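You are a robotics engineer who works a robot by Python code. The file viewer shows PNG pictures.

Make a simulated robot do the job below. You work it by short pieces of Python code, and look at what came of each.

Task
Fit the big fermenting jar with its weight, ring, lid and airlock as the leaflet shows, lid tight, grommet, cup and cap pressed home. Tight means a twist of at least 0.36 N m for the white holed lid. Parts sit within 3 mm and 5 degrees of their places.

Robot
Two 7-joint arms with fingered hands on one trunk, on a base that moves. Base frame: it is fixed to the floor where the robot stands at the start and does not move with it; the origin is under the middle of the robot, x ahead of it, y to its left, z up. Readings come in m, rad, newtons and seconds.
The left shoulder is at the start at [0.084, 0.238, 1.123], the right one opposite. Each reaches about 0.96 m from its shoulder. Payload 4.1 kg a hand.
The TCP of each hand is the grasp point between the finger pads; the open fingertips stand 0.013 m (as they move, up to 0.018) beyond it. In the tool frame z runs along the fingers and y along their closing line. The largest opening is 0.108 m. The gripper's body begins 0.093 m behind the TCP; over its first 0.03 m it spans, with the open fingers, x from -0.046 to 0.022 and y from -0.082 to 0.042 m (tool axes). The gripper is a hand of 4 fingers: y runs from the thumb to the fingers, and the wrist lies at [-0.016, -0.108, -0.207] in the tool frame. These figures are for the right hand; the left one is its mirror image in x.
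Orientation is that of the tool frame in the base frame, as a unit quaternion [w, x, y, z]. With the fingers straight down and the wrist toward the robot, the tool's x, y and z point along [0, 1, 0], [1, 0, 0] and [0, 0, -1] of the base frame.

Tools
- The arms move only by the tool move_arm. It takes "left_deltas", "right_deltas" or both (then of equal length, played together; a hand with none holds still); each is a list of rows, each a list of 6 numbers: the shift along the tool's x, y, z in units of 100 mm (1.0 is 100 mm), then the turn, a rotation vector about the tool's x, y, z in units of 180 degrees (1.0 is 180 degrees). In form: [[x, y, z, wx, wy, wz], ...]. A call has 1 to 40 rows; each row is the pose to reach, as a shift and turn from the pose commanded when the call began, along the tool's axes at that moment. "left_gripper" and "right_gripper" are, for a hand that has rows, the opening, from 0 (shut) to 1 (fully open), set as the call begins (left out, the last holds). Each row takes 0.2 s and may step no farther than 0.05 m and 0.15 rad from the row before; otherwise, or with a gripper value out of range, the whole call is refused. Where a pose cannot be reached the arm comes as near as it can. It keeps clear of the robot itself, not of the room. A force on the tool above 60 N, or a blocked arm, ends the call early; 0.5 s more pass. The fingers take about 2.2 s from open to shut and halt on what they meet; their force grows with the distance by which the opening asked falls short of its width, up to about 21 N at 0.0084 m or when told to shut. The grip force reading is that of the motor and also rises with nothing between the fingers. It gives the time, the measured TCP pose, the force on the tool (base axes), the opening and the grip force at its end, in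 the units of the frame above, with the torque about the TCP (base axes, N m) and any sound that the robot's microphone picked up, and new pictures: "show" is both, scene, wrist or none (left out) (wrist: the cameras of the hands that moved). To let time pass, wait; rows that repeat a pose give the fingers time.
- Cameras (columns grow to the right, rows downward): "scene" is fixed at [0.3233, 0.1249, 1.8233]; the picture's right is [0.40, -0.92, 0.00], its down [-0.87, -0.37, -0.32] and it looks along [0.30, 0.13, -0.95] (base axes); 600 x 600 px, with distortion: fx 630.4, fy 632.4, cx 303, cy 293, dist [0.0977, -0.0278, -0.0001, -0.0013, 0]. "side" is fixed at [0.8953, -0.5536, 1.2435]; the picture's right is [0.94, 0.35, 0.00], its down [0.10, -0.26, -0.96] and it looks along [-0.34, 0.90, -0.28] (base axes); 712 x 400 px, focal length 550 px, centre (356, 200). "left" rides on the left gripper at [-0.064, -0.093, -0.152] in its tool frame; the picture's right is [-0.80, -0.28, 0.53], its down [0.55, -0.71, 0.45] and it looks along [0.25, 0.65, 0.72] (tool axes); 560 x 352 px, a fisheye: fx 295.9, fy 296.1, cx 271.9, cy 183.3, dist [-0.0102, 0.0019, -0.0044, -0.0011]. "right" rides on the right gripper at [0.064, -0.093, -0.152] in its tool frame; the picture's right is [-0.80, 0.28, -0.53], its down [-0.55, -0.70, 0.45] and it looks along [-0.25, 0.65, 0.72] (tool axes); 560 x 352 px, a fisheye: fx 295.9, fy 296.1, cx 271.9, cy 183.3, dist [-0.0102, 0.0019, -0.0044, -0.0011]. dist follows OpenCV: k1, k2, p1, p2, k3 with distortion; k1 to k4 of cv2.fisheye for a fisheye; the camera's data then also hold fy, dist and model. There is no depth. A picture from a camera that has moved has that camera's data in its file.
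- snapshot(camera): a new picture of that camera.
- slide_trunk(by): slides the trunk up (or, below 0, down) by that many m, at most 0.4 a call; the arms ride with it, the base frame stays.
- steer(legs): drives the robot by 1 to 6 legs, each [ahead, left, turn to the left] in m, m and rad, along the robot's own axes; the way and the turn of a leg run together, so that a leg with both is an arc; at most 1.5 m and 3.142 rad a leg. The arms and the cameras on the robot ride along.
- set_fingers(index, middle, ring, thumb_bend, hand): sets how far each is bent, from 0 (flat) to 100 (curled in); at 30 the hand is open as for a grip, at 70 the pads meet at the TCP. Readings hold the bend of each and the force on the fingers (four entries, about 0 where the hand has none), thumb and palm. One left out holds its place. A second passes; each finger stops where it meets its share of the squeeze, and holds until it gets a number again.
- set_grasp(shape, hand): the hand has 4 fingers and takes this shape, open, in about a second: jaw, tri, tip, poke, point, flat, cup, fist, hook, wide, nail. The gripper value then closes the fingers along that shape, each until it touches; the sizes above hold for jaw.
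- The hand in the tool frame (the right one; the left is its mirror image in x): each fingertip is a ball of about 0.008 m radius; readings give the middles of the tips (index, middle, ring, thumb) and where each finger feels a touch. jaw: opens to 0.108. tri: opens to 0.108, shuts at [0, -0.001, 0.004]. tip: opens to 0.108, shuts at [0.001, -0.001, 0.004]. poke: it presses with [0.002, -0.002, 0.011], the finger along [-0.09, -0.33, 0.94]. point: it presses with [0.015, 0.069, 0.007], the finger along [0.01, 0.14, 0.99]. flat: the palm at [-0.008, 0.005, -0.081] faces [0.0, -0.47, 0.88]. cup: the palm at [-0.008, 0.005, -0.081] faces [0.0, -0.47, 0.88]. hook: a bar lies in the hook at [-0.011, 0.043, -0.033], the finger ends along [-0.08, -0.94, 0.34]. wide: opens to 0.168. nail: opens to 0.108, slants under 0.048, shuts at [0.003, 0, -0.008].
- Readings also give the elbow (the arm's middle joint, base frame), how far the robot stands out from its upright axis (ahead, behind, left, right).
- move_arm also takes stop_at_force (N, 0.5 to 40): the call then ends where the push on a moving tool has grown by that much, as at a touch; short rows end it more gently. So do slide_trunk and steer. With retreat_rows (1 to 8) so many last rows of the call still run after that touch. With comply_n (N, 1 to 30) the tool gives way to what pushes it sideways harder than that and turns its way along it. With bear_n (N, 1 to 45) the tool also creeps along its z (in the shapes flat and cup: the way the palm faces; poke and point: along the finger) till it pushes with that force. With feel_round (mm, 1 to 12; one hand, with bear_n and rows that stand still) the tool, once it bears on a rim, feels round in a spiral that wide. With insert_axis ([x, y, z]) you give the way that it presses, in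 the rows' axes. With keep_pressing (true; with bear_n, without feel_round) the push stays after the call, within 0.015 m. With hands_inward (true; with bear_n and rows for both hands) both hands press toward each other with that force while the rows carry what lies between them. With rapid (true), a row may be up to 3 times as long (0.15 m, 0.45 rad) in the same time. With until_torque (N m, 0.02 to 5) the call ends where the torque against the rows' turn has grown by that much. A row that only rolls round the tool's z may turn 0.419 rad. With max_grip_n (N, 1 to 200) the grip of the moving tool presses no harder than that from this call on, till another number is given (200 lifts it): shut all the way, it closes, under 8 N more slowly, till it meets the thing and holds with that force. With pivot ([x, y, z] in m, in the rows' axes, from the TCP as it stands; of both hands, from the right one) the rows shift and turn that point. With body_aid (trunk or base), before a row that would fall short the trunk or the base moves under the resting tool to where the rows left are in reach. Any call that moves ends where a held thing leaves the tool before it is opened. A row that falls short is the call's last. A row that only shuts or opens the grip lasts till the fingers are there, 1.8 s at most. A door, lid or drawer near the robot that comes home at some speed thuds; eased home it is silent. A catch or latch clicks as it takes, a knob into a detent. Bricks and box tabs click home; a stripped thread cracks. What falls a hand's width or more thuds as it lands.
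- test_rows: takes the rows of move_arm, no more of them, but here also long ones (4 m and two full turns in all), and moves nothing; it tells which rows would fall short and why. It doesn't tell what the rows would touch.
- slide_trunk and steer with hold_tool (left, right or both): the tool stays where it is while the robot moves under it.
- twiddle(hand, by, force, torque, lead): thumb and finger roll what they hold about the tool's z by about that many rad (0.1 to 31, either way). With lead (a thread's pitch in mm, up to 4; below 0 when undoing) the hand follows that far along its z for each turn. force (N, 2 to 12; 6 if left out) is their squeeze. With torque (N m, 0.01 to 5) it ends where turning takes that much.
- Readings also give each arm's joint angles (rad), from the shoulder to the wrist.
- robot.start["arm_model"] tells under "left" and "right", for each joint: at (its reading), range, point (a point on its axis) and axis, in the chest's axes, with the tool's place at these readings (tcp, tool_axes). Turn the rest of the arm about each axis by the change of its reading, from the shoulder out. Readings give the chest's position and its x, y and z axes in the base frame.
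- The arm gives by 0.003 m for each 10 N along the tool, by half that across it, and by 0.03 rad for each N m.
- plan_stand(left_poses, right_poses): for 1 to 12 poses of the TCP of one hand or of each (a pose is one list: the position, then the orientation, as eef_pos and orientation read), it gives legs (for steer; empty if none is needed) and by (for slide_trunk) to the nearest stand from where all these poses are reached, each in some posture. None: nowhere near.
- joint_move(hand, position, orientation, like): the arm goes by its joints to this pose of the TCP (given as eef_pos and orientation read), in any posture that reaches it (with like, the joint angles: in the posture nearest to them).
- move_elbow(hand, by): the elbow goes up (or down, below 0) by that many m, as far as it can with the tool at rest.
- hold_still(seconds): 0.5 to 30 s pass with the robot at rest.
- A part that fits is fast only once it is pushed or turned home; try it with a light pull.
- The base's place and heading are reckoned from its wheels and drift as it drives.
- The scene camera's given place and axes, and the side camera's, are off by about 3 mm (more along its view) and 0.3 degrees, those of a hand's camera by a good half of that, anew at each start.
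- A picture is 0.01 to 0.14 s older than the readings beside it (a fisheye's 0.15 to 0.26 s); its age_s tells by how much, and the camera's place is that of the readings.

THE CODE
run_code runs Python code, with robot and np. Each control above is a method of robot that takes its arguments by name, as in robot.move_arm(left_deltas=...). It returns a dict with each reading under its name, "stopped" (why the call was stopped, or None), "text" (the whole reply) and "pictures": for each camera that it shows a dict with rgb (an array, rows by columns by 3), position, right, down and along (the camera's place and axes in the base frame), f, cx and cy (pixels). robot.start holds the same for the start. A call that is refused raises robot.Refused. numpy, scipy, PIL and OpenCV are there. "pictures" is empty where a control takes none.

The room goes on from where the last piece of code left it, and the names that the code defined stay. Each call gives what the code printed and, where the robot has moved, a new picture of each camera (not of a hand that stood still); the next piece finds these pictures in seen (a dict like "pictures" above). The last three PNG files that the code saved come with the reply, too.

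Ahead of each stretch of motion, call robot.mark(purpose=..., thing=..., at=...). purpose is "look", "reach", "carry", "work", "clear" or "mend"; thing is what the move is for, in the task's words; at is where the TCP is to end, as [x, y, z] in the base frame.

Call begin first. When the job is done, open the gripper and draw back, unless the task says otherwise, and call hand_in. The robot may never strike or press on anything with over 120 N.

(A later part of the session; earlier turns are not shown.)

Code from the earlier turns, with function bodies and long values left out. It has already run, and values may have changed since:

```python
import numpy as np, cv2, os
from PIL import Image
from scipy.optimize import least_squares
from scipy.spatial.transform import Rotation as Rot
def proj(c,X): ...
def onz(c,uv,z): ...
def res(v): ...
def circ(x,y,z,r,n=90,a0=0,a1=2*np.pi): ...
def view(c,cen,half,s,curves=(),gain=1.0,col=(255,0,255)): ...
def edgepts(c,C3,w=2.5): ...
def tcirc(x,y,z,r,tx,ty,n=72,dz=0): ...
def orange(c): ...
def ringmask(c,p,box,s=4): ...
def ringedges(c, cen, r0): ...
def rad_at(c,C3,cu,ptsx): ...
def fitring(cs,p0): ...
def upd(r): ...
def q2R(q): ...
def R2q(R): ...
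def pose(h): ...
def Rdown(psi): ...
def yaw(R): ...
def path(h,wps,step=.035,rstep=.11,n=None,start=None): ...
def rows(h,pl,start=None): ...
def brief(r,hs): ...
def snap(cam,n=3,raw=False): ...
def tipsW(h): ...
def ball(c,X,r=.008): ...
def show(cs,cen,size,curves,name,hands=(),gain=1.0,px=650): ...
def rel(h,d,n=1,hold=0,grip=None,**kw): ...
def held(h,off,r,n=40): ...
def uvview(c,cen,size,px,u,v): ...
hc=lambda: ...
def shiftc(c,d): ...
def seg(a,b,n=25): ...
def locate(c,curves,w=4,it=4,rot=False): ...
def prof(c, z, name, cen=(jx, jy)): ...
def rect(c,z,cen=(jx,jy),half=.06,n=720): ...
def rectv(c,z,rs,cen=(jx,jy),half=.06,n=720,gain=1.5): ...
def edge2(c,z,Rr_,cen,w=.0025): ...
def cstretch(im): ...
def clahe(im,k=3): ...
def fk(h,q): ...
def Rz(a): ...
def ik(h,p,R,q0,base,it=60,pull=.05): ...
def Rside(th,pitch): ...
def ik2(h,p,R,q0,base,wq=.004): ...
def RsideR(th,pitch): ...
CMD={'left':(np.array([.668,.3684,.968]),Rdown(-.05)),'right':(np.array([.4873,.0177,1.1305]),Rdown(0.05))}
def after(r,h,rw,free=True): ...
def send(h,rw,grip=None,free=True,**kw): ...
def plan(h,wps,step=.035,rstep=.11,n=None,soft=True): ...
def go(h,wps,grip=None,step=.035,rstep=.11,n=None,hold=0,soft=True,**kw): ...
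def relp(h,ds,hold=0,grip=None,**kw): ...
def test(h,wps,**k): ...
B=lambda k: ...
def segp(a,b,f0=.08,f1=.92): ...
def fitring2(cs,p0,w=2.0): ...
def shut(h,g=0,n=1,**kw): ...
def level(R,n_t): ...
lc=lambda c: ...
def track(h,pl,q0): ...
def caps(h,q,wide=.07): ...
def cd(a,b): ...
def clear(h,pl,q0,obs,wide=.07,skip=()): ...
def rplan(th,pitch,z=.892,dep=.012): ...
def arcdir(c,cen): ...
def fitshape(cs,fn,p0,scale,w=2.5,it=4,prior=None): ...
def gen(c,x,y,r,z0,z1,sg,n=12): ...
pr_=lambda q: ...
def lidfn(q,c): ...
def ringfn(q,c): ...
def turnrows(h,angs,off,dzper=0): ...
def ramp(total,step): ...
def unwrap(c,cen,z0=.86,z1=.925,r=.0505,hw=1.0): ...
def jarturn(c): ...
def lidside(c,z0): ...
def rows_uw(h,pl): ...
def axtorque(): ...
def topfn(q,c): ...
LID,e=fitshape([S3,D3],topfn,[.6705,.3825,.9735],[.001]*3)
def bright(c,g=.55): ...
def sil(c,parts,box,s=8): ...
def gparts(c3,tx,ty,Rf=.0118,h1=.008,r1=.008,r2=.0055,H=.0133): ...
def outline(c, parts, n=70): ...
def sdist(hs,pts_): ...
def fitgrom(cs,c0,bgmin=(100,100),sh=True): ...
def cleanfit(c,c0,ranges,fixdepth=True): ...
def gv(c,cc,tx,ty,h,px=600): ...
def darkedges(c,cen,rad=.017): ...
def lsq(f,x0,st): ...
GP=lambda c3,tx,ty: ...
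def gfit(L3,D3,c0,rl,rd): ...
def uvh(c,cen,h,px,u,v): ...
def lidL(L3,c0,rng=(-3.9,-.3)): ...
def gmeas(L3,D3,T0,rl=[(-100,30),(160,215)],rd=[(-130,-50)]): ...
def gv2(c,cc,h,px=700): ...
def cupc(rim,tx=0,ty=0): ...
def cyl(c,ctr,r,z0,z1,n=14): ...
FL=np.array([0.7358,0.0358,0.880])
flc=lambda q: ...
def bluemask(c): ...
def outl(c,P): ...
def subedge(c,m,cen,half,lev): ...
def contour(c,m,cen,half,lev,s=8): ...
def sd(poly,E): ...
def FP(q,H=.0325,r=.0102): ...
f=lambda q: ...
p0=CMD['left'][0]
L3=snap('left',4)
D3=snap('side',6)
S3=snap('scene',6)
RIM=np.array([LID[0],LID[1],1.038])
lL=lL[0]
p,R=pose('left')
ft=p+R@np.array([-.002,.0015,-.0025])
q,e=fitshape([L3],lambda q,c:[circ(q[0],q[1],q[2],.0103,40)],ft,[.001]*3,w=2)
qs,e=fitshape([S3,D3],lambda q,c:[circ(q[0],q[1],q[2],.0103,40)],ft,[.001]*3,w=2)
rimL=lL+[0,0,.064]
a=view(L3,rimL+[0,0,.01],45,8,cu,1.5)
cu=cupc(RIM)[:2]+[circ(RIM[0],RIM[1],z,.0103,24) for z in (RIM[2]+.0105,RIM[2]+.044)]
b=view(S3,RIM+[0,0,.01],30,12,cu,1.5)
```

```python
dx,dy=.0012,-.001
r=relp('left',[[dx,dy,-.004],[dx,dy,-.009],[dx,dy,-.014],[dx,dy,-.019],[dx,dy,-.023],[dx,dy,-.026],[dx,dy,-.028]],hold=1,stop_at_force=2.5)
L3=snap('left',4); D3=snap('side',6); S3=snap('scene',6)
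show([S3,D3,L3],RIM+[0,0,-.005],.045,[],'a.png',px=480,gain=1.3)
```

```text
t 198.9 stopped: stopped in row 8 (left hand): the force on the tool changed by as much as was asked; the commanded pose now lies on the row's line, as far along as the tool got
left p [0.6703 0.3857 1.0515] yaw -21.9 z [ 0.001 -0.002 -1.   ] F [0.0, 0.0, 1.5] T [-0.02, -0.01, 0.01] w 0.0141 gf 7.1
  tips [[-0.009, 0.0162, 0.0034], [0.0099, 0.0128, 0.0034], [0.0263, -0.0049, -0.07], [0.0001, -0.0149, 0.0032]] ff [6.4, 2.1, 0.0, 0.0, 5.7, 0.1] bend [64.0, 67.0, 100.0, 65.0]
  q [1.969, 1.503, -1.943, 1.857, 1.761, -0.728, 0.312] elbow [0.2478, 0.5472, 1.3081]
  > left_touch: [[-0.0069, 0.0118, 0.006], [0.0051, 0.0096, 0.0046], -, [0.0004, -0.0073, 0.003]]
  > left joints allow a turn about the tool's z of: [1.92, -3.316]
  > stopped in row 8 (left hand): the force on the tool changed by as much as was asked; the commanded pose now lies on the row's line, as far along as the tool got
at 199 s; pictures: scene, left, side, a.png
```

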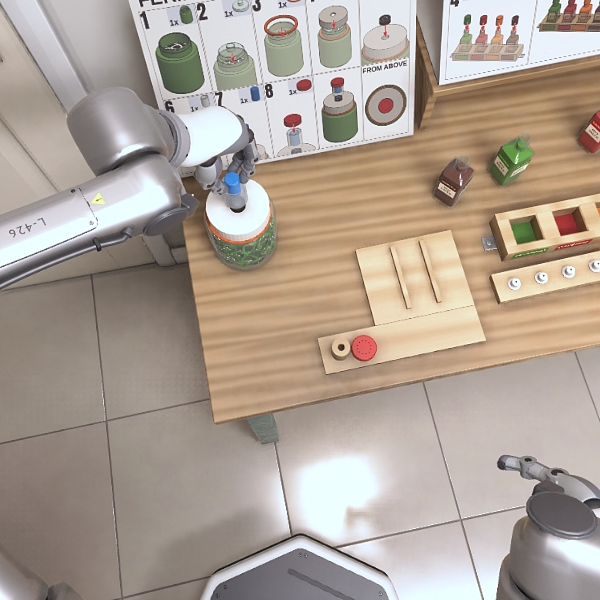

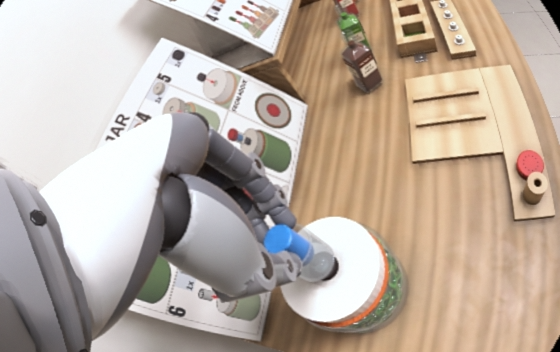

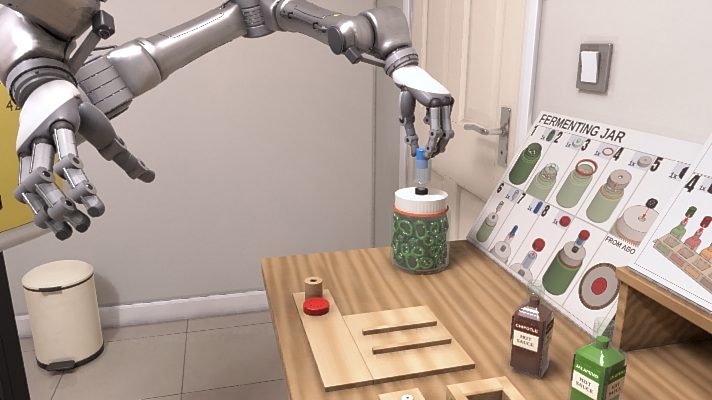

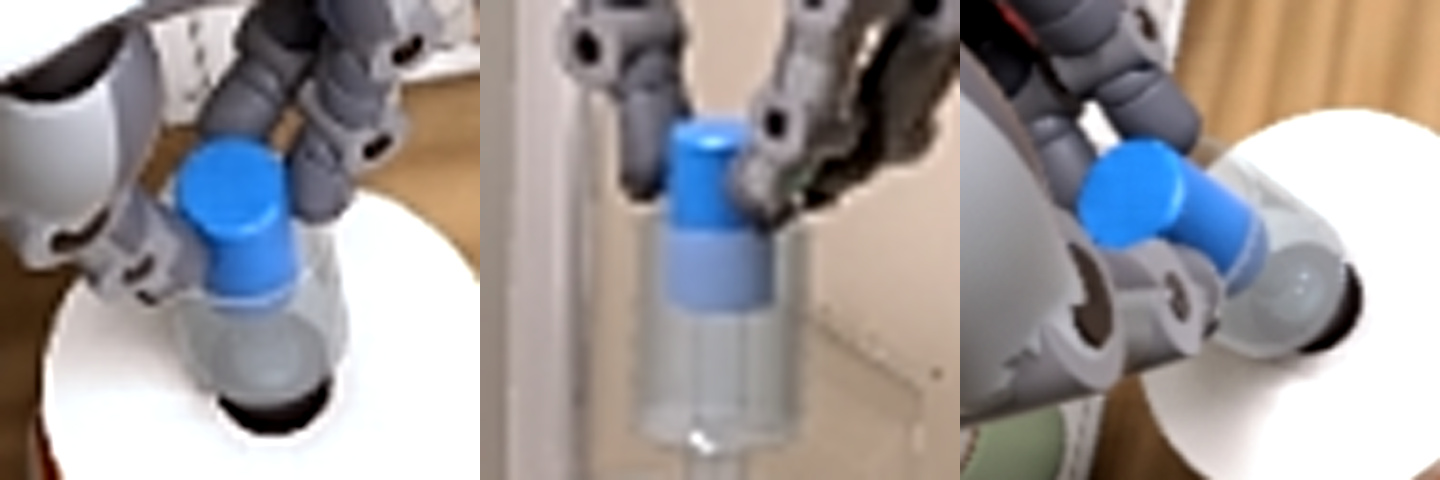

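```python
robot.mark(purpose='clear',thing='blue float',at=[0.6703,0.3857,1.075])
r=relp('left',[[0,0,.001],[0,0,.001],[0,0,.003],[0,0,.012],[0,0,.024]],grip=.54)
L3=snap('left',4); D3=snap('side',6); S3=snap('scene',6)
show([S3,D3,L3],RIM+[0,0,-.015],.045,[],'a.png',px=480,gain=1.3)
```

```text
t 200.4 stopped: None
left p [0.6695 0.384  1.0777] yaw -21.9 z [ 0.001 -0.002 -1.   ] F [0.3, -0.3, -0.1] T [-0.02, -0.01, -0.02] w 0.0542 gf 0.1
  tips [[-0.0102, 0.0365, 0.0042], [0.0081, 0.0357, 0.0039], [0.0286, -0.0065, -0.0612], [0.0033, -0.036, 0.0025]] ff [0.1, 0.1, 0.0, 0.1, 0.0, 0.0] bend [48.0, 49.0, 96.0, 51.0]
  q [1.991, 1.504, -1.909, 1.833, 1.803, -0.785, 0.286] elbow [0.2432, 0.5449, 1.3138]
  > left joints allow a turn about the tool's z of: [1.745, -3.316]
  meas-cmd left [-0.8 -1.7  2.2] rot [0. 0. 0.]
at 200 s; pictures: scene, left, side, a.png
```

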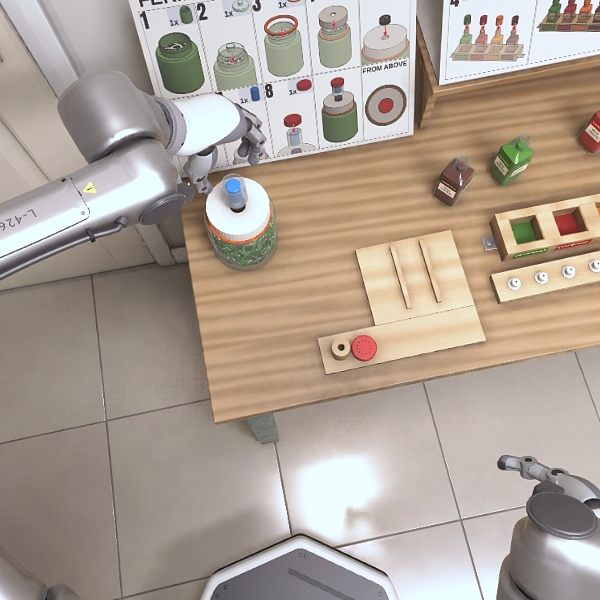

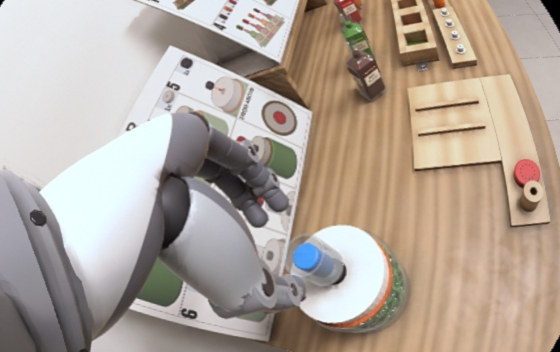

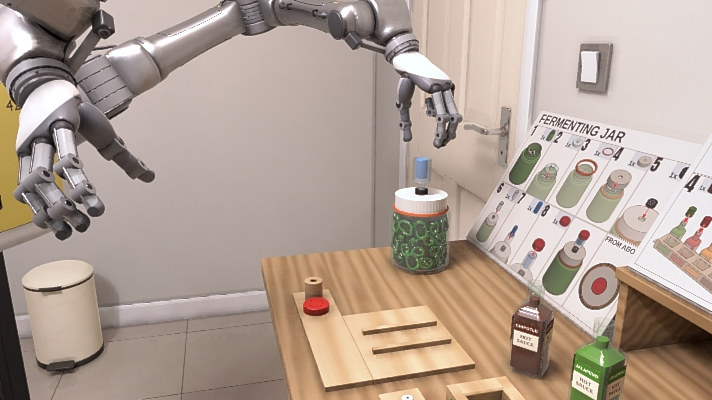

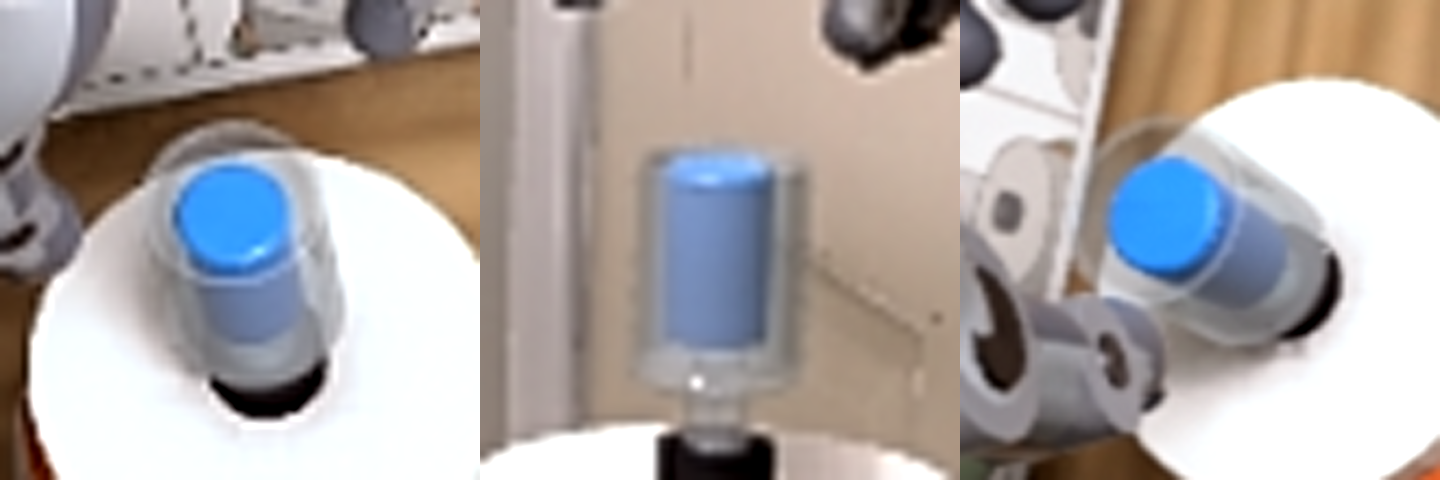

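```python
L3=snap('left',6); D3=snap('side',10); S3=snap('scene',10)
lL=lidL(L3,LID+[.004,-.002,0])[0]; print(lL); lL=lL[0]
rL,e=fitshape([L3],lambda q,c:[circ(q[0],q[1],lL[2]+.064,.0158,50)],lL[:2],[.001]*2,w=1.5); print('rim L',rL.round(4),e)
fL,e=fitshape([L3],lambda q,c:[circ(q[0],q[1],lL[2]+.062,.0101,40)],lL[:2]-[.001,0],[.001]*2,w=2); print('float L',fL.round(4),e)
fS,e=fitshape([S3,D3],lambda q,c:[circ(q[0],q[1],q[2],.0101,40)],RIM-[.001,0,.002],[.001]*3,w=1.5); print('float S,D',fS.round(4),e,'LID',LID)
rimL=lL+[0,0,.064]
ff=lambda c0:[circ(c0[0],c0[1],c0[2]+z,.0103,24) for z in (-.002,-.035)]
a=view(L3,rimL-[0,0,.015],36,6.6,cupc(rimL)[:2]+ff(rimL),1.5); b=view(S3,RIM-[0,0,.015],24,9.9,cupc(RIM)[:2]+ff(RIM),1.5); c=view(D3,RIM-[0,0,.02],24,9.9,cupc(RIM)[:2]+ff(RIM),1.5)
Image.fromarray(np.hstack([a[:475,:475],b[:475,:475],c[:475,:475]])).save('a.png')
CP0=np.array([0.5745,0.1333,0.858])
cc=[circ(*CP0,.0203,36),circ(CP0[0],CP0[1],.8464,.0203,36),circ(.5557,.166,.878,.013,24),circ(.5557,.166,.8464,.013,24)]
show([S3,D3],CP0+[-.008,.014,.005],.05,cc,'b.png',px=700)
```

```text
(array([0.67346044, 0.38355342, 0.97405875]), np.float64(0.0960152220822415))
rim L [0.674  0.3849] 0.6810999767966724
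float L [0.6735 0.3836] 0.4086613079764627
float S,D [0.6697 0.3831 1.0377] 0.29693897928760893 LID [0.67065704 0.38392377 0.97401957]
at 200 s; pictures: a.png, b.png
```

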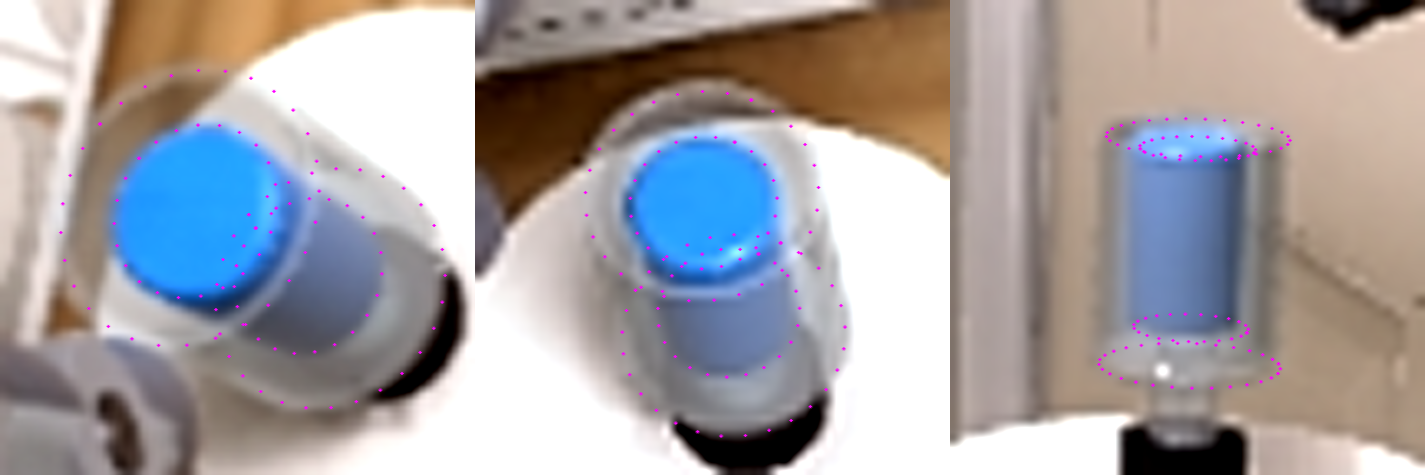

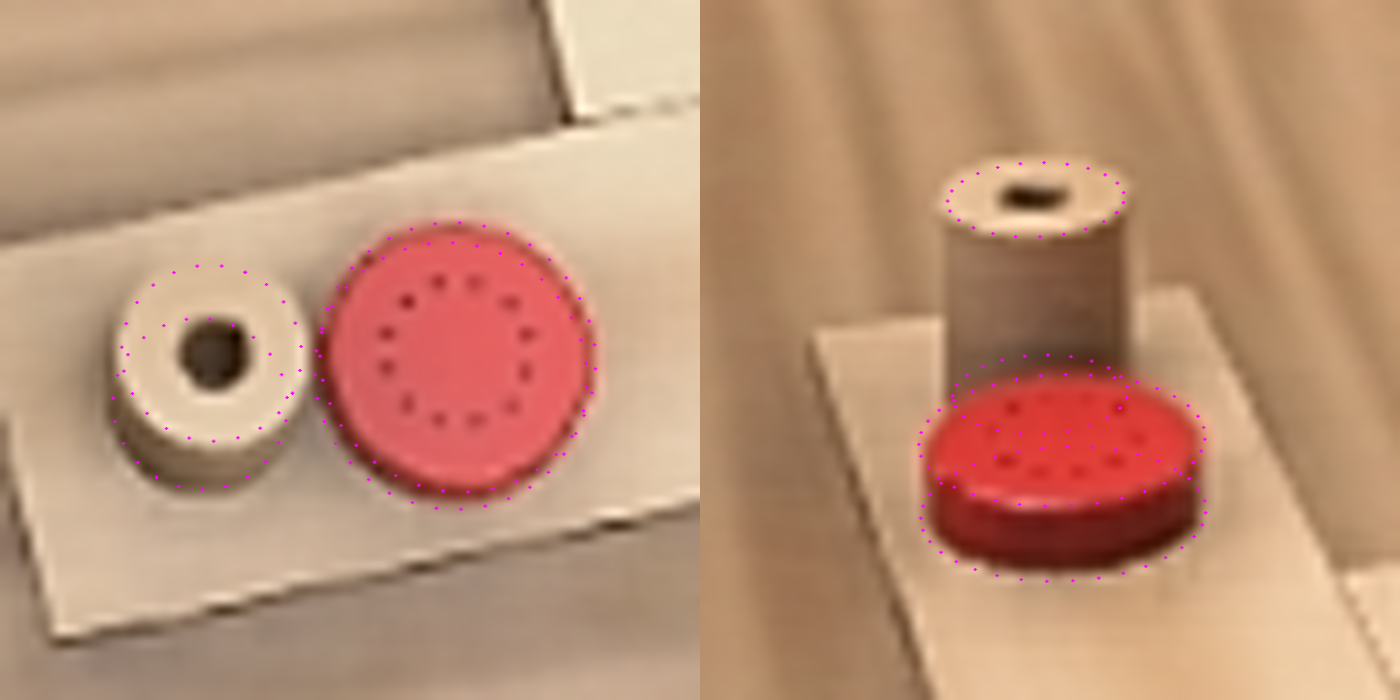

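```python
cq,e=fitshape([S3,D3],lambda q,c:[circ(*q,48)],np.r_[.5745,.1333,.857,.0195],[.001]*4,w=1.5); print(cq.round(4),e)
CP0=np.array([0.5745,0.1333,0.857])
for y in (5,0,-5,-10):
    print(y); test('left',[([.655,.33,1.075],Rdown(-20)),([.615,.22,1.02],Rdown((y-22)/2)),([.578,.14,.93],Rdown(y)),([.574,.133,.90],Rdown(y)),([.574,.133,.858],Rdown(y))])
for j in robot.start['arm_model']['left']['joints'] if 'joints' in robot.start['arm_model']['left'] else []: print(j['range'])
```

```text
[0.5737 0.1335 0.8573 0.0208] 0.21041441565113672
5
every row is in reach
left fingertips at the last pose, as now bent (base frame): [[0.612, 0.127, 0.855], [0.61, 0.145, 0.855], [0.565, 0.159, 0.92], [0.539, 0.132, 0.856]]
0
every row is in reach
left fingertips at the last pose, as now bent (base frame): [[0.612, 0.123, 0.855], [0.611, 0.141, 0.855], [0.568, 0.159, 0.92], [0.539, 0.135, 0.856]]
-5
every row is in reach
left fingertips at the last pose, as now bent (base frame): [[0.611, 0.12, 0.855], [0.611, 0.138, 0.855], [0.57, 0.16, 0.92], [0.539, 0.139, 0.856]]
-10
every row is in reach
left fingertips at the last pose, as now bent (base frame): [[0.61, 0.117, 0.855], [0.612, 0.135, 0.855], [0.572, 0.16, 0.92], [0.54, 0.142, 0.856]]
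at 200 s; pictures: scene, side
```

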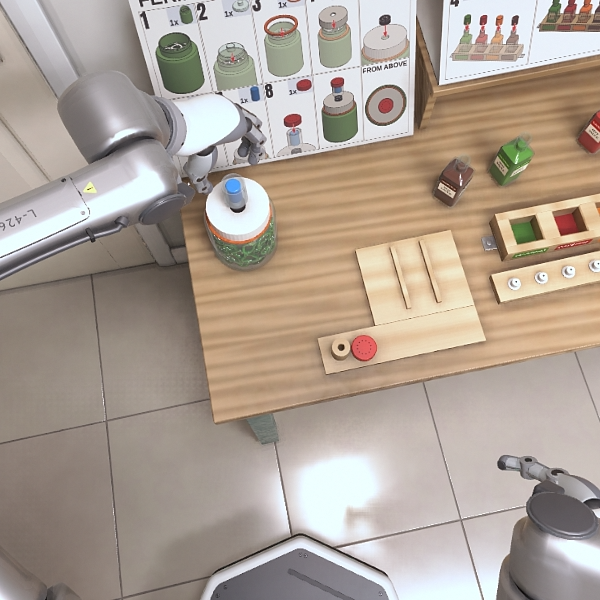

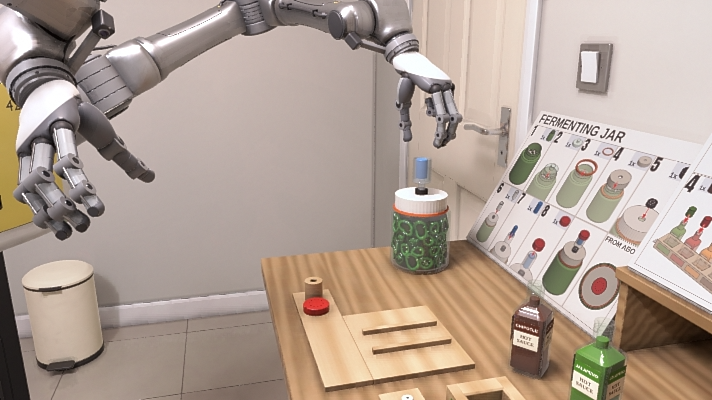

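```python
robot.mark(purpose='reach',thing='red cap',at=[0.5735,0.1333,0.859])
r=go('left',[([.655,.33,1.072],Rdown(-20)),([.615,.22,1.02],Rdown(-14)),([.578,.14,.935],Rdown(-6)),([.5735,.133,.91],Rdown(-6)),([.5735,.133,.893],Rdown(-6))],hold=2,grip=.5)
L3=snap('left',4); D3=snap('side',6); S3=snap('scene',6)
cc=[circ(*CP0,.0198,36),circ(CP0[0],CP0[1],.8464,.0198,36),circ(.5557,.166,.878,.0138,24)]
show([D3,L3],CP0+[-.004,.007,.012],.055,cc,'a.png',['left'],px=700)
```

```text
t 204.6 stopped: None
left p [0.5727 0.1331 0.8951] yaw -6.2 z [ 0.001 -0.001 -1.   ] F [-0.5, 0.2, -0.3] T [0.01, -0.02, 0.03] w 0.0539 gf 0.1
  tips [[-0.0088, 0.0353, 0.0031], [0.0097, 0.036, 0.0043], [0.0271, -0.007, -0.0604], [0.0029, -0.0341, 0.0025]] ff [0.1, 0.0, 0.0, 0.0, 0.1, 0.0] bend [50.0, 50.0, 95.0, 51.0]
  q [1.726, 1.068, -1.981, 2.344, 0.67, -1.051, 1.885] elbow [0.3818, 0.4556, 1.2536]
  > left_mean force: [-0.07, -0.18, -0.06]
  > right_mean force: [0.15, 0.22, -0.27]
  > left joints allow a turn about the tool's z of: [1.047, -1.396]
  meas-cmd left [-0.8  0.1  2.1] rot [-0.001 -0.001 -0.003]
at 205 s; pictures: scene, left, side, a.png
```

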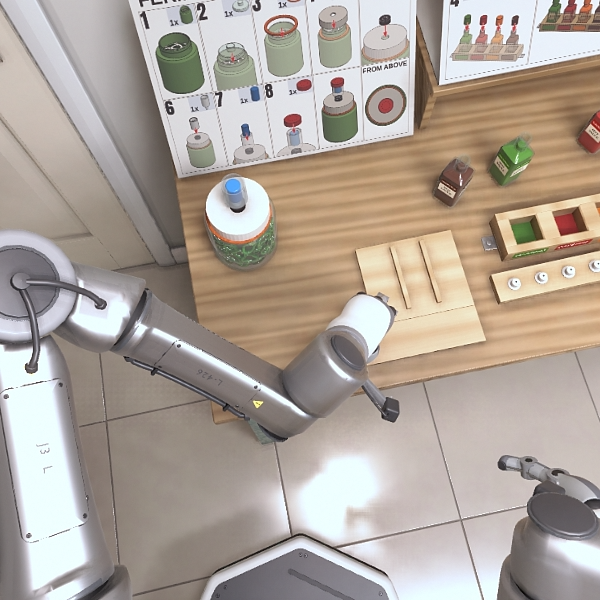

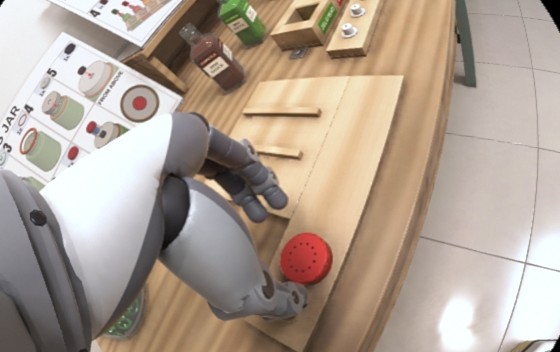

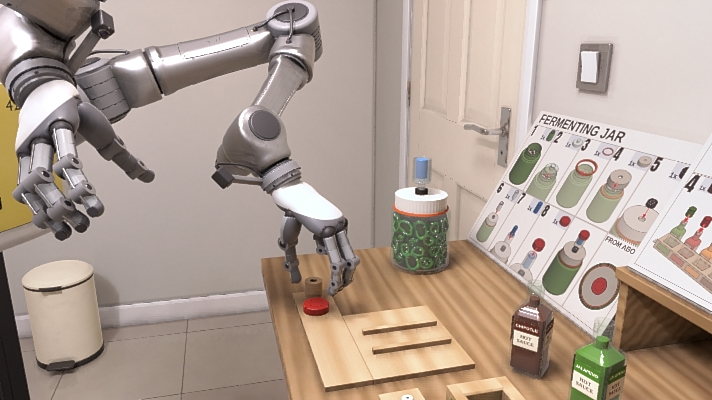

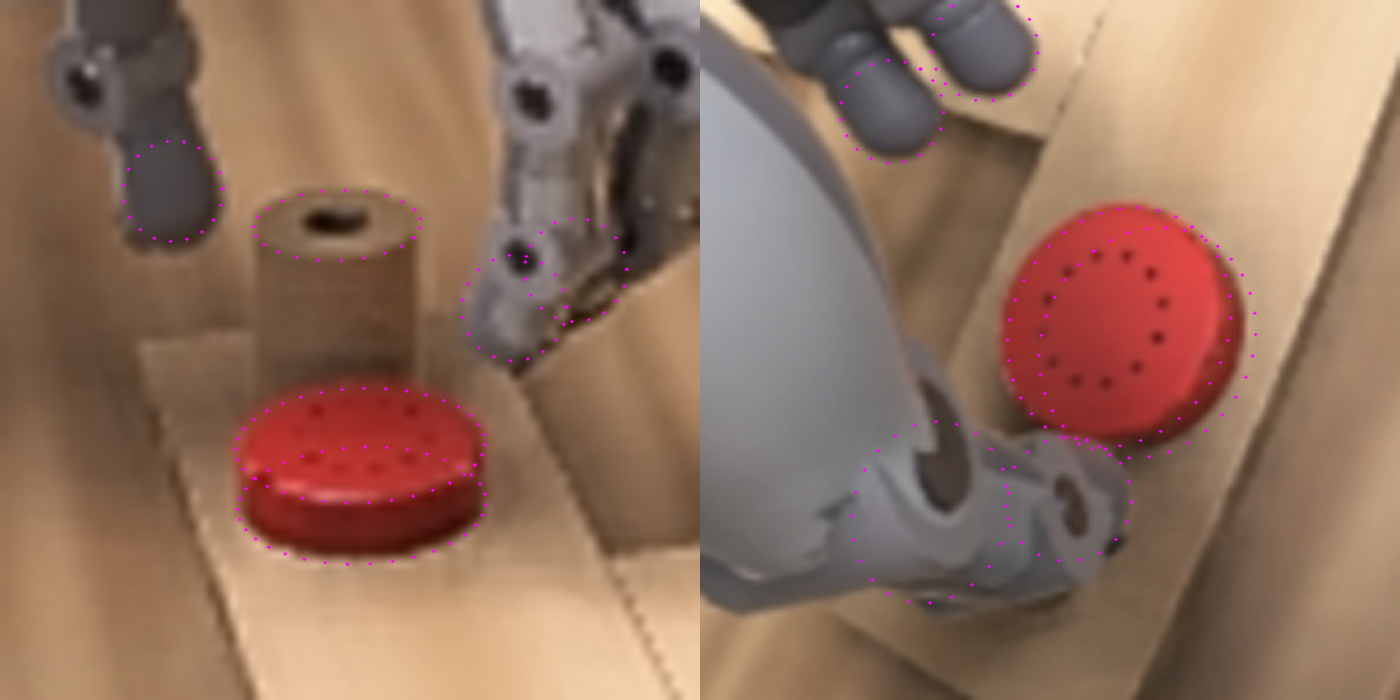

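```python
r=relp('left',[[.0007,.0006,-.010],[.0007,.0006,-.020],[.0007,.0006,-.027]],grip=.44)
r=relp('left',[[0,0,-.003],[0,0,-.0055],[0,0,-.0075],[0,0,-.009],[0,0,-.0105]],stop_at_force=2)
L3=snap('left',4); D3=snap('side',6)
show([D3,L3],CP0+[0,0,.003],.045,cc[:1],'a.png',['left'],px=700)
```

```text
t 205.7 stopped: None
left p [0.5756 0.1349 0.8677] yaw -6.2 z [ 0.003 -0.    -1.   ] F [0.2, 1.7, -0.5] T [0.02, -0.04, 0.0] w 0.0475 gf 0.0
  tips [[-0.0084, 0.0308, 0.0034], [0.009, 0.0304, 0.0046], [0.0273, -0.0083, -0.0592], [0.0026, -0.0317, 0.0029]] ff [0.1, 0.0, 0.0, 0.1, 0.0, 0.0] bend [52.0, 53.0, 95.0, 53.0]
  q [1.656, 1.047, -1.984, 2.316, 0.597, -1.054, 1.904] elbow [0.3902, 0.4592, 1.2305]
  > left joints allow a turn about the tool's z of: [1.222, -1.396]
  meas-cmd left [1.6 1.3 1.2] rot [ 0.    -0.002 -0.002]
t 207.1 stopped: stopped in row 4 (left hand): the force on the tool changed by as much as was asked; the commanded pose now lies on the row's line, as far along as the tool got
left p [0.5756 0.1349 0.8618] yaw -6.2 z [ 0.003 -0.    -1.   ] F [0.2, 0.4, 0.2] T [0.02, -0.02, 0.03] w 0.0475 gf 0.1
  tips [[-0.0084, 0.0308, 0.0034], [0.009, 0.0304, 0.0046], [0.0273, -0.0083, -0.0592], [0.0026, -0.0317, 0.0029]] ff [0.0, 0.0, 0.0, 0.1, 0.0, 0.1] bend [52.0, 53.0, 95.0, 53.0]
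  q [1.639, 1.04, -1.983, 2.309, 0.583, -1.056, 1.908] elbow [0.393, 0.4574, 1.2271]
  > left joints allow a turn about the tool's z of: [1.222, -1.396]
  > stopped in row 4 (left hand): the force on the tool changed by as much as was asked; the commanded pose now lies on the row's line, as far along as the tool got
at 207 s; pictures: scene, left, side, a.png
```

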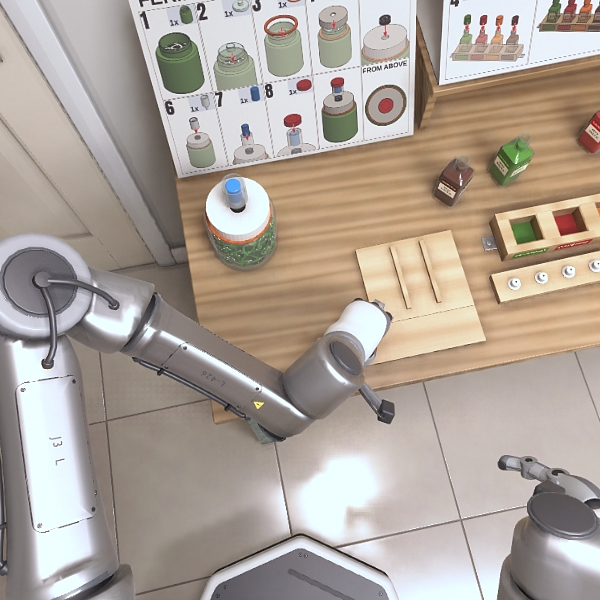

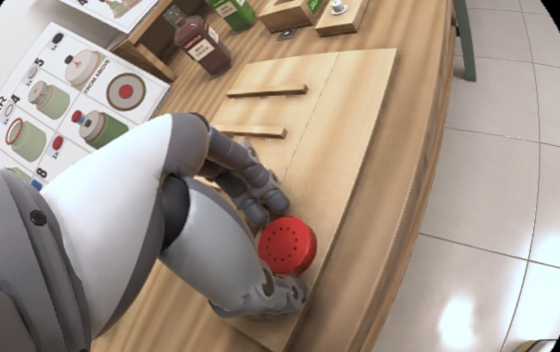

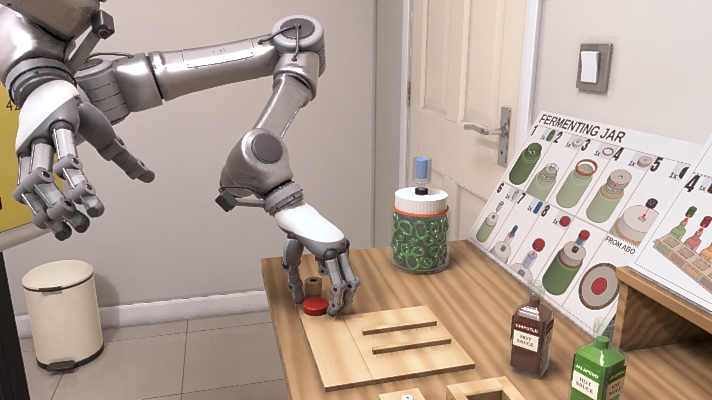

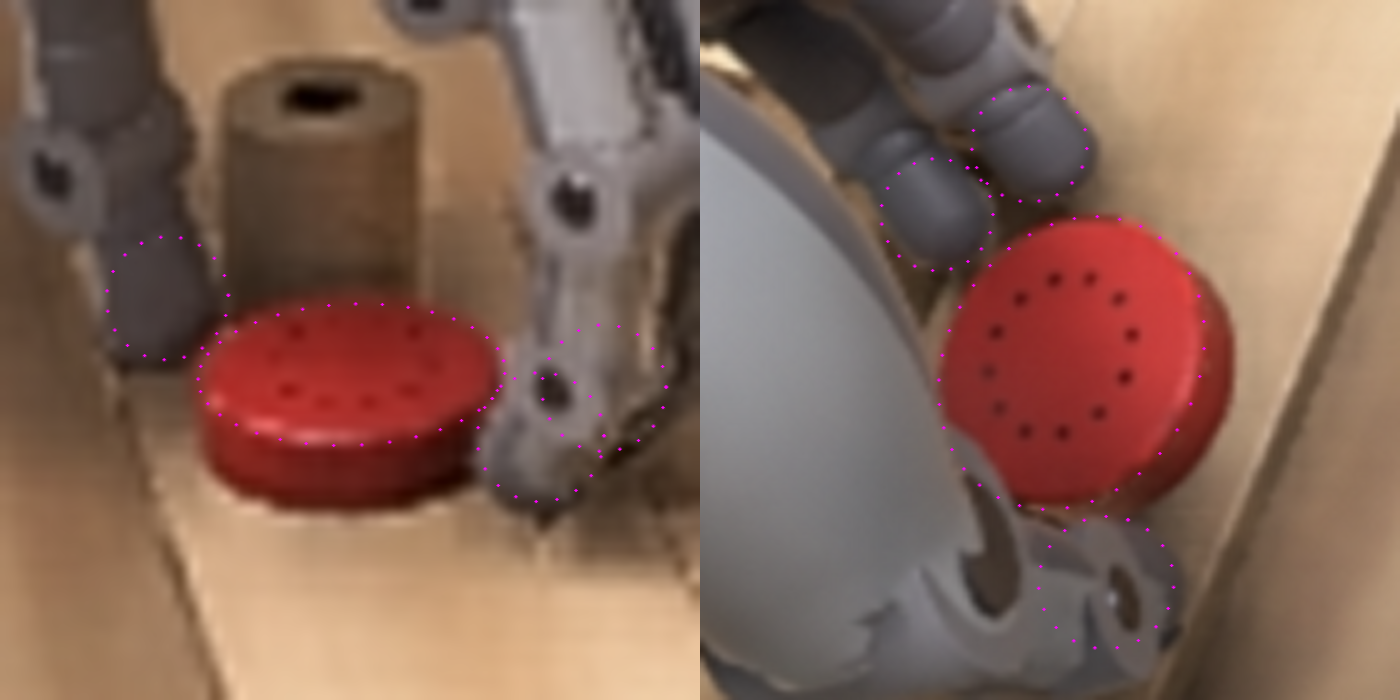

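```python
r=shut('left',None,n=2,bear_n=3)
r=shut('left',0,n=4,bear_n=3,max_grip_n=7)
L3=snap('left',4); D3=snap('side',6)
show([D3,L3],CP0+[0,0,.003],.045,cc[:1],'a.png',['left'],px=700)
```

```text
t 207.7 stopped: None
left p [0.574  0.1326 0.861 ] yaw -6.2 z [ 0.001 -0.001 -1.   ] F [0.9, -0.1, 3.8] T [0.03, 0.13, 0.02] w 0.0475 gf 0.1
  tips [[-0.0084, 0.0308, 0.0034], [0.009, 0.0304, 0.0046], [0.0273, -0.0083, -0.0592], [0.0026, -0.0317, 0.0029]] ff [0.7, 0.2, 0.0, 0.1, 3.5, 0.1] bend [52.0, 53.0, 95.0, 53.0]
  q [1.637, 1.038, -1.983, 2.307, 0.581, -1.056, 1.908] elbow [0.3951, 0.4556, 1.2253]
  > left_mean force: [0.14, 0.29, 2.41]
  > left_touch: [[-0.0136, 0.0331, 0.0125], -, -, [0.0001, -0.0368, 0.0133]]
  > right_mean force: [0.11, -0.07, -0.01]
  > left joints allow a turn about the tool's z of: [1.222, -1.396]
  meas-cmd left [-1.6 -2.3 -0.8] rot [-0.001  0.001 -0.   ]
t 209.0 stopped: None
left p [0.5735 0.1331 0.8612] yaw -6.2 z [ 0.  0. -1.] F [-0.5, 0.0, 2.2] T [-0.06, 0.0, -0.05] w 0.0321 gf 7.4
  tips [[-0.0092, 0.0228, 0.0057], [0.0085, 0.0213, 0.0042], [0.0267, -0.0073, -0.0623], [0.0016, -0.0273, 0.0022]] ff [6.1, 2.7, 0.0, 0.0, 6.9, 0.0] bend [59.0, 59.0, 96.0, 56.0]
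  q [1.637, 1.04, -1.983, 2.309, 0.581, -1.056, 1.908] elbow [0.3933, 0.4579, 1.2236]
  > left_mean force: [-0.75, 0.27, 3.93]
  > left_touch: [[-0.0093, 0.0197, 0.007], [0.006, 0.0164, 0.005], -, [-0.0003, -0.0224, 0.0033]]
  > right_mean force: [-0.21, -0.25, -0.16]
  > left joints allow a turn about the tool's z of: [1.222, -1.396]
  meas-cmd left [-0.5  0.5  0.2] rot [0.001 0.001 0.   ]
at 209 s; pictures: scene, left, side, a.png
```

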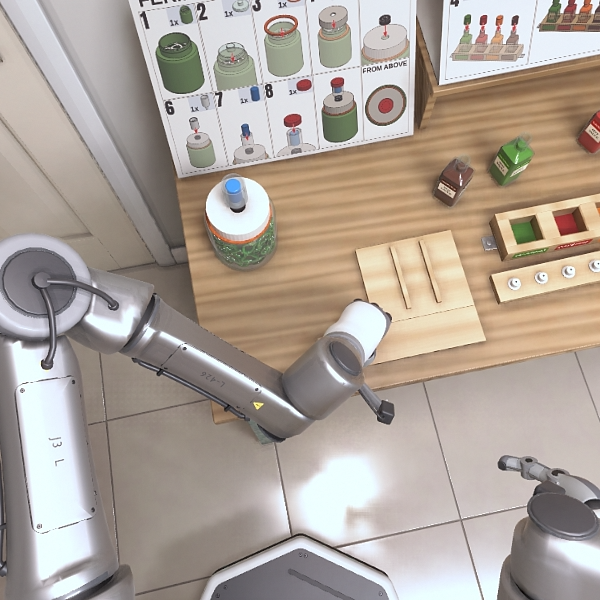

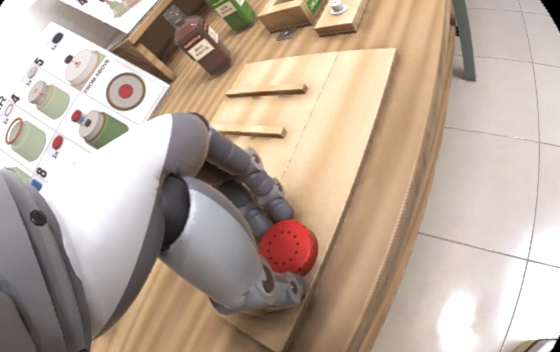

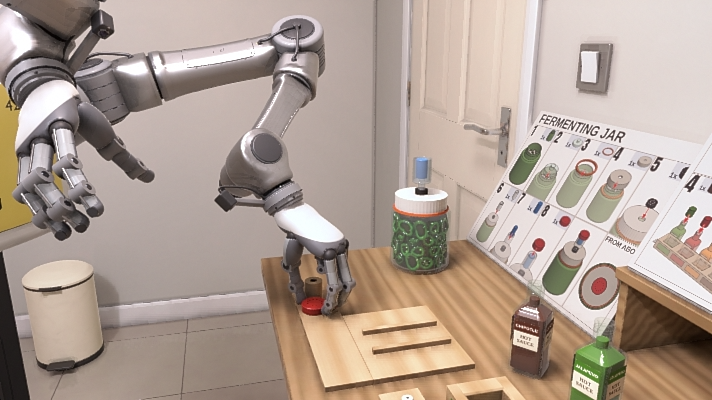

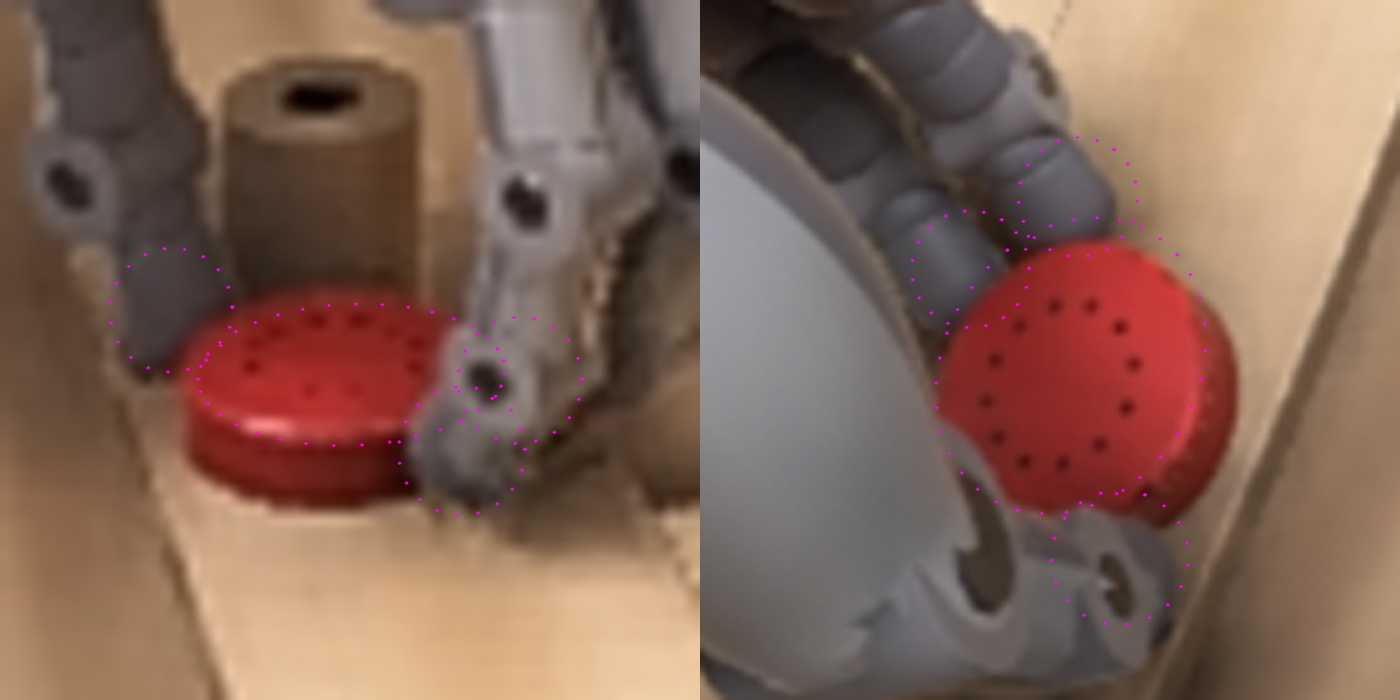

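```python
robot.mark(purpose='carry',thing='red cap',at=[0.672,0.384,1.045])
r=relp('left',[[0,0,.004],[0,0,.011],[0,0,.019],[0,0,.027]])
L3=snap('left',4); D3=snap('side',6)
p,R=pose('left')
show([D3,L3],p-[0,0,.004],.045,[],'a.png',['left'],px=700)
```

```text
t 210.3 stopped: None
left p [0.5743 0.134  0.8861] yaw -6.2 z [ 0.001  0.001 -1.   ] F [0.1, 0.3, -0.3] T [-0.03, 0.03, 0.01] w 0.0301 gf 5.7
  tips [[-0.0104, 0.0221, 0.0054], [0.0103, 0.0213, 0.0055], [0.0269, -0.0048, -0.0704], [0.0016, -0.0273, 0.0022]] ff [3.1, 2.4, 0.1, 0.1, 5.7, 0.0] bend [59.0, 60.0, 100.0, 57.0]
  q [1.686, 1.066, -1.962, 2.335, 0.649, -1.063, 1.878] elbow [0.3867, 0.4601, 1.2399]
  > left_touch: [[-0.0075, 0.0176, 0.0052], [0.0068, 0.0157, 0.0048], -, [0.0011, -0.0208, 0.0025]]
  > left joints allow a turn about the tool's z of: [1.047, -1.396]
  meas-cmd left [ 0.8  0.9 -2.1] rot [ 0.001 -0.001 -0.   ]
at 210 s; pictures: scene, left, side, a.png
```

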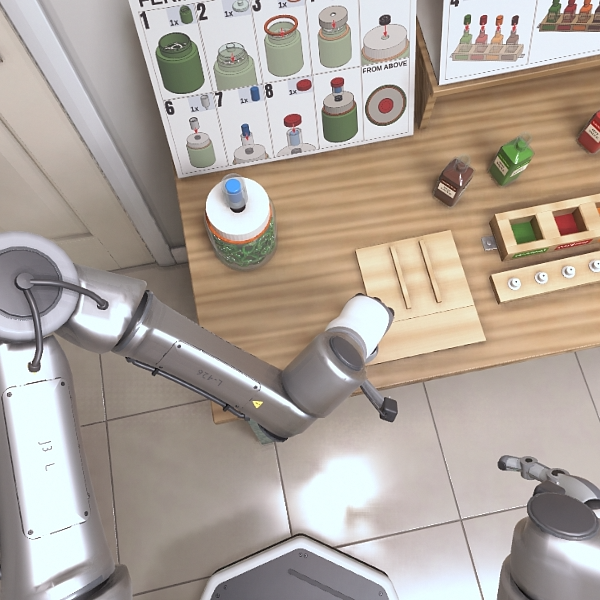

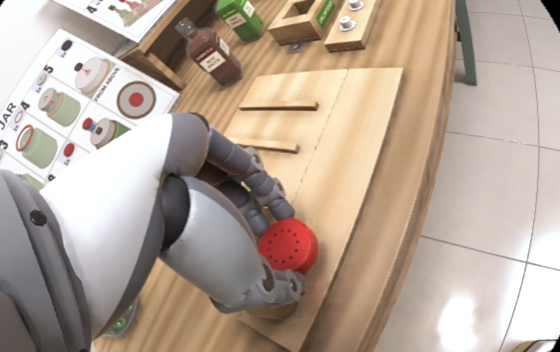

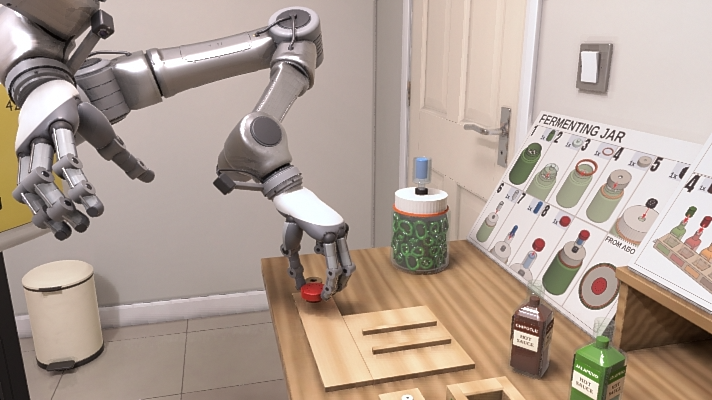

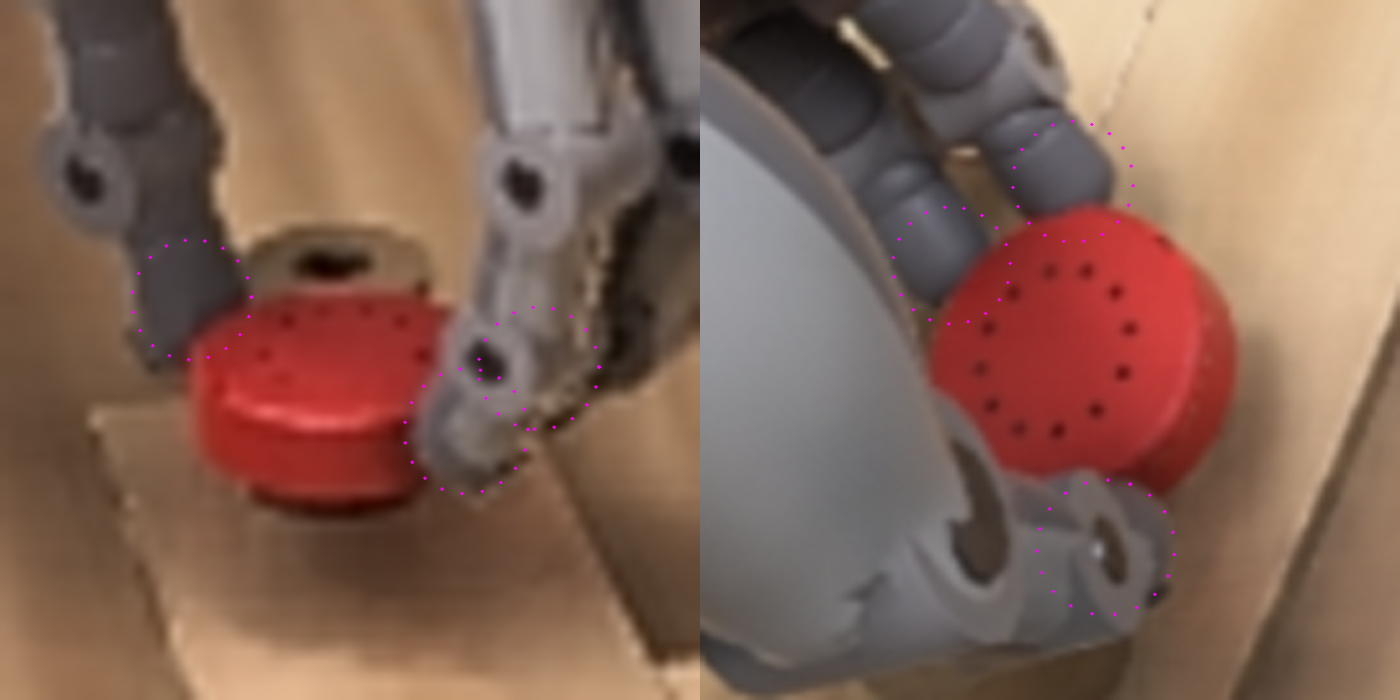

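```python
from scipy import ndimage as ndi
def holes(c,cen,half=34,s=8):
    uv=proj(c,cen)[0]; x0=int(uv[0]-half); y0=int(uv[1]-half)
    im=c['rgb'][y0:y0+2*half,x0:x0+2*half].astype(np.float32)
    a=cv2.resize(im,None,fx=s,fy=s,interpolation=cv2.INTER_CUBIC)
    Y=a@np.array([.5,.4,.1],np.float32)
    d=ndi.gaussian_filter(Y,2.2*s)-ndi.gaussian_filter(Y,.6*s)
    red=ndi.binary_erosion(ndi.binary_fill_holes(ndi.gaussian_filter(a[...,0]-a[...,1],s)>55),iterations=4*s)
    mx=(d==ndi.maximum_filter(d,3*s))&red&(d>2)
    ys,xs=np.nonzero(mx); o=np.argsort(-d[ys,xs])[:12]
    return np.c_[(xs[o]+.5)/s-.5+x0,(ys[o]+.5)/s-.5+y0],d[ys[o],xs[o]]
def hring(q,rh):
    M=Rot.from_rotvec([q[3],q[4],0]).as_matrix(); a=q[5]+np.arange(12)*np.pi/6
    return np.c_[rh*np.cos(a),rh*np.sin(a),np.zeros(12)]@M.T+q[:3]
def capP(q,z,r=.0198,n=36):
    M=Rot.from_rotvec([q[3],q[4],0]).as_matrix(); return circ(0,0,z,r,n)@M.T+q[:3]
def capfit(c,cen,rh=.0105):
    H,d=holes(c,cen); best=None
    for ph in np.arange(0,np.pi/6,.1):
        def f(q):
            P=proj(c,hring(q,rh)); j=np.linalg.norm(H[:,None]-P[None],axis=2).argmin(1); return (H-P[j]).ravel()
        c0=onz(c,H.mean(0),cen[2])[0]
        s=least_squares(f,np.r_[c0,0,0,ph],x_scale=[.001]*3+[.05]*3,loss='soft_l1',f_scale=.3)
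        if best is None or s.cost<best.cost: best=s
    return best.x,np.abs(best.fun).mean(),len(H)
L3=snap('left',8); D3=snap('side',8)
q,e,n=capfit(L3,p-[0,0,.003]); print(q.round(4),e,n,'tool',(R.T@(q[:3]-p)).round(4),'tilt deg',np.degrees(q[3:5]).round(1))
show([D3,L3],p-[0,0,.004],.04,[capP(q,0),capP(q,-.0105),hring(q,.0105)],'a.png',px=700)
```

```text
[0.5715 0.132  0.8875 0.0124 0.0093 0.128 ] 0.049413862750232816 12 tool [-0.0023 -0.0025 -0.0014] tilt deg [0.7 0.5]
at 210 s; pictures: a.png
```

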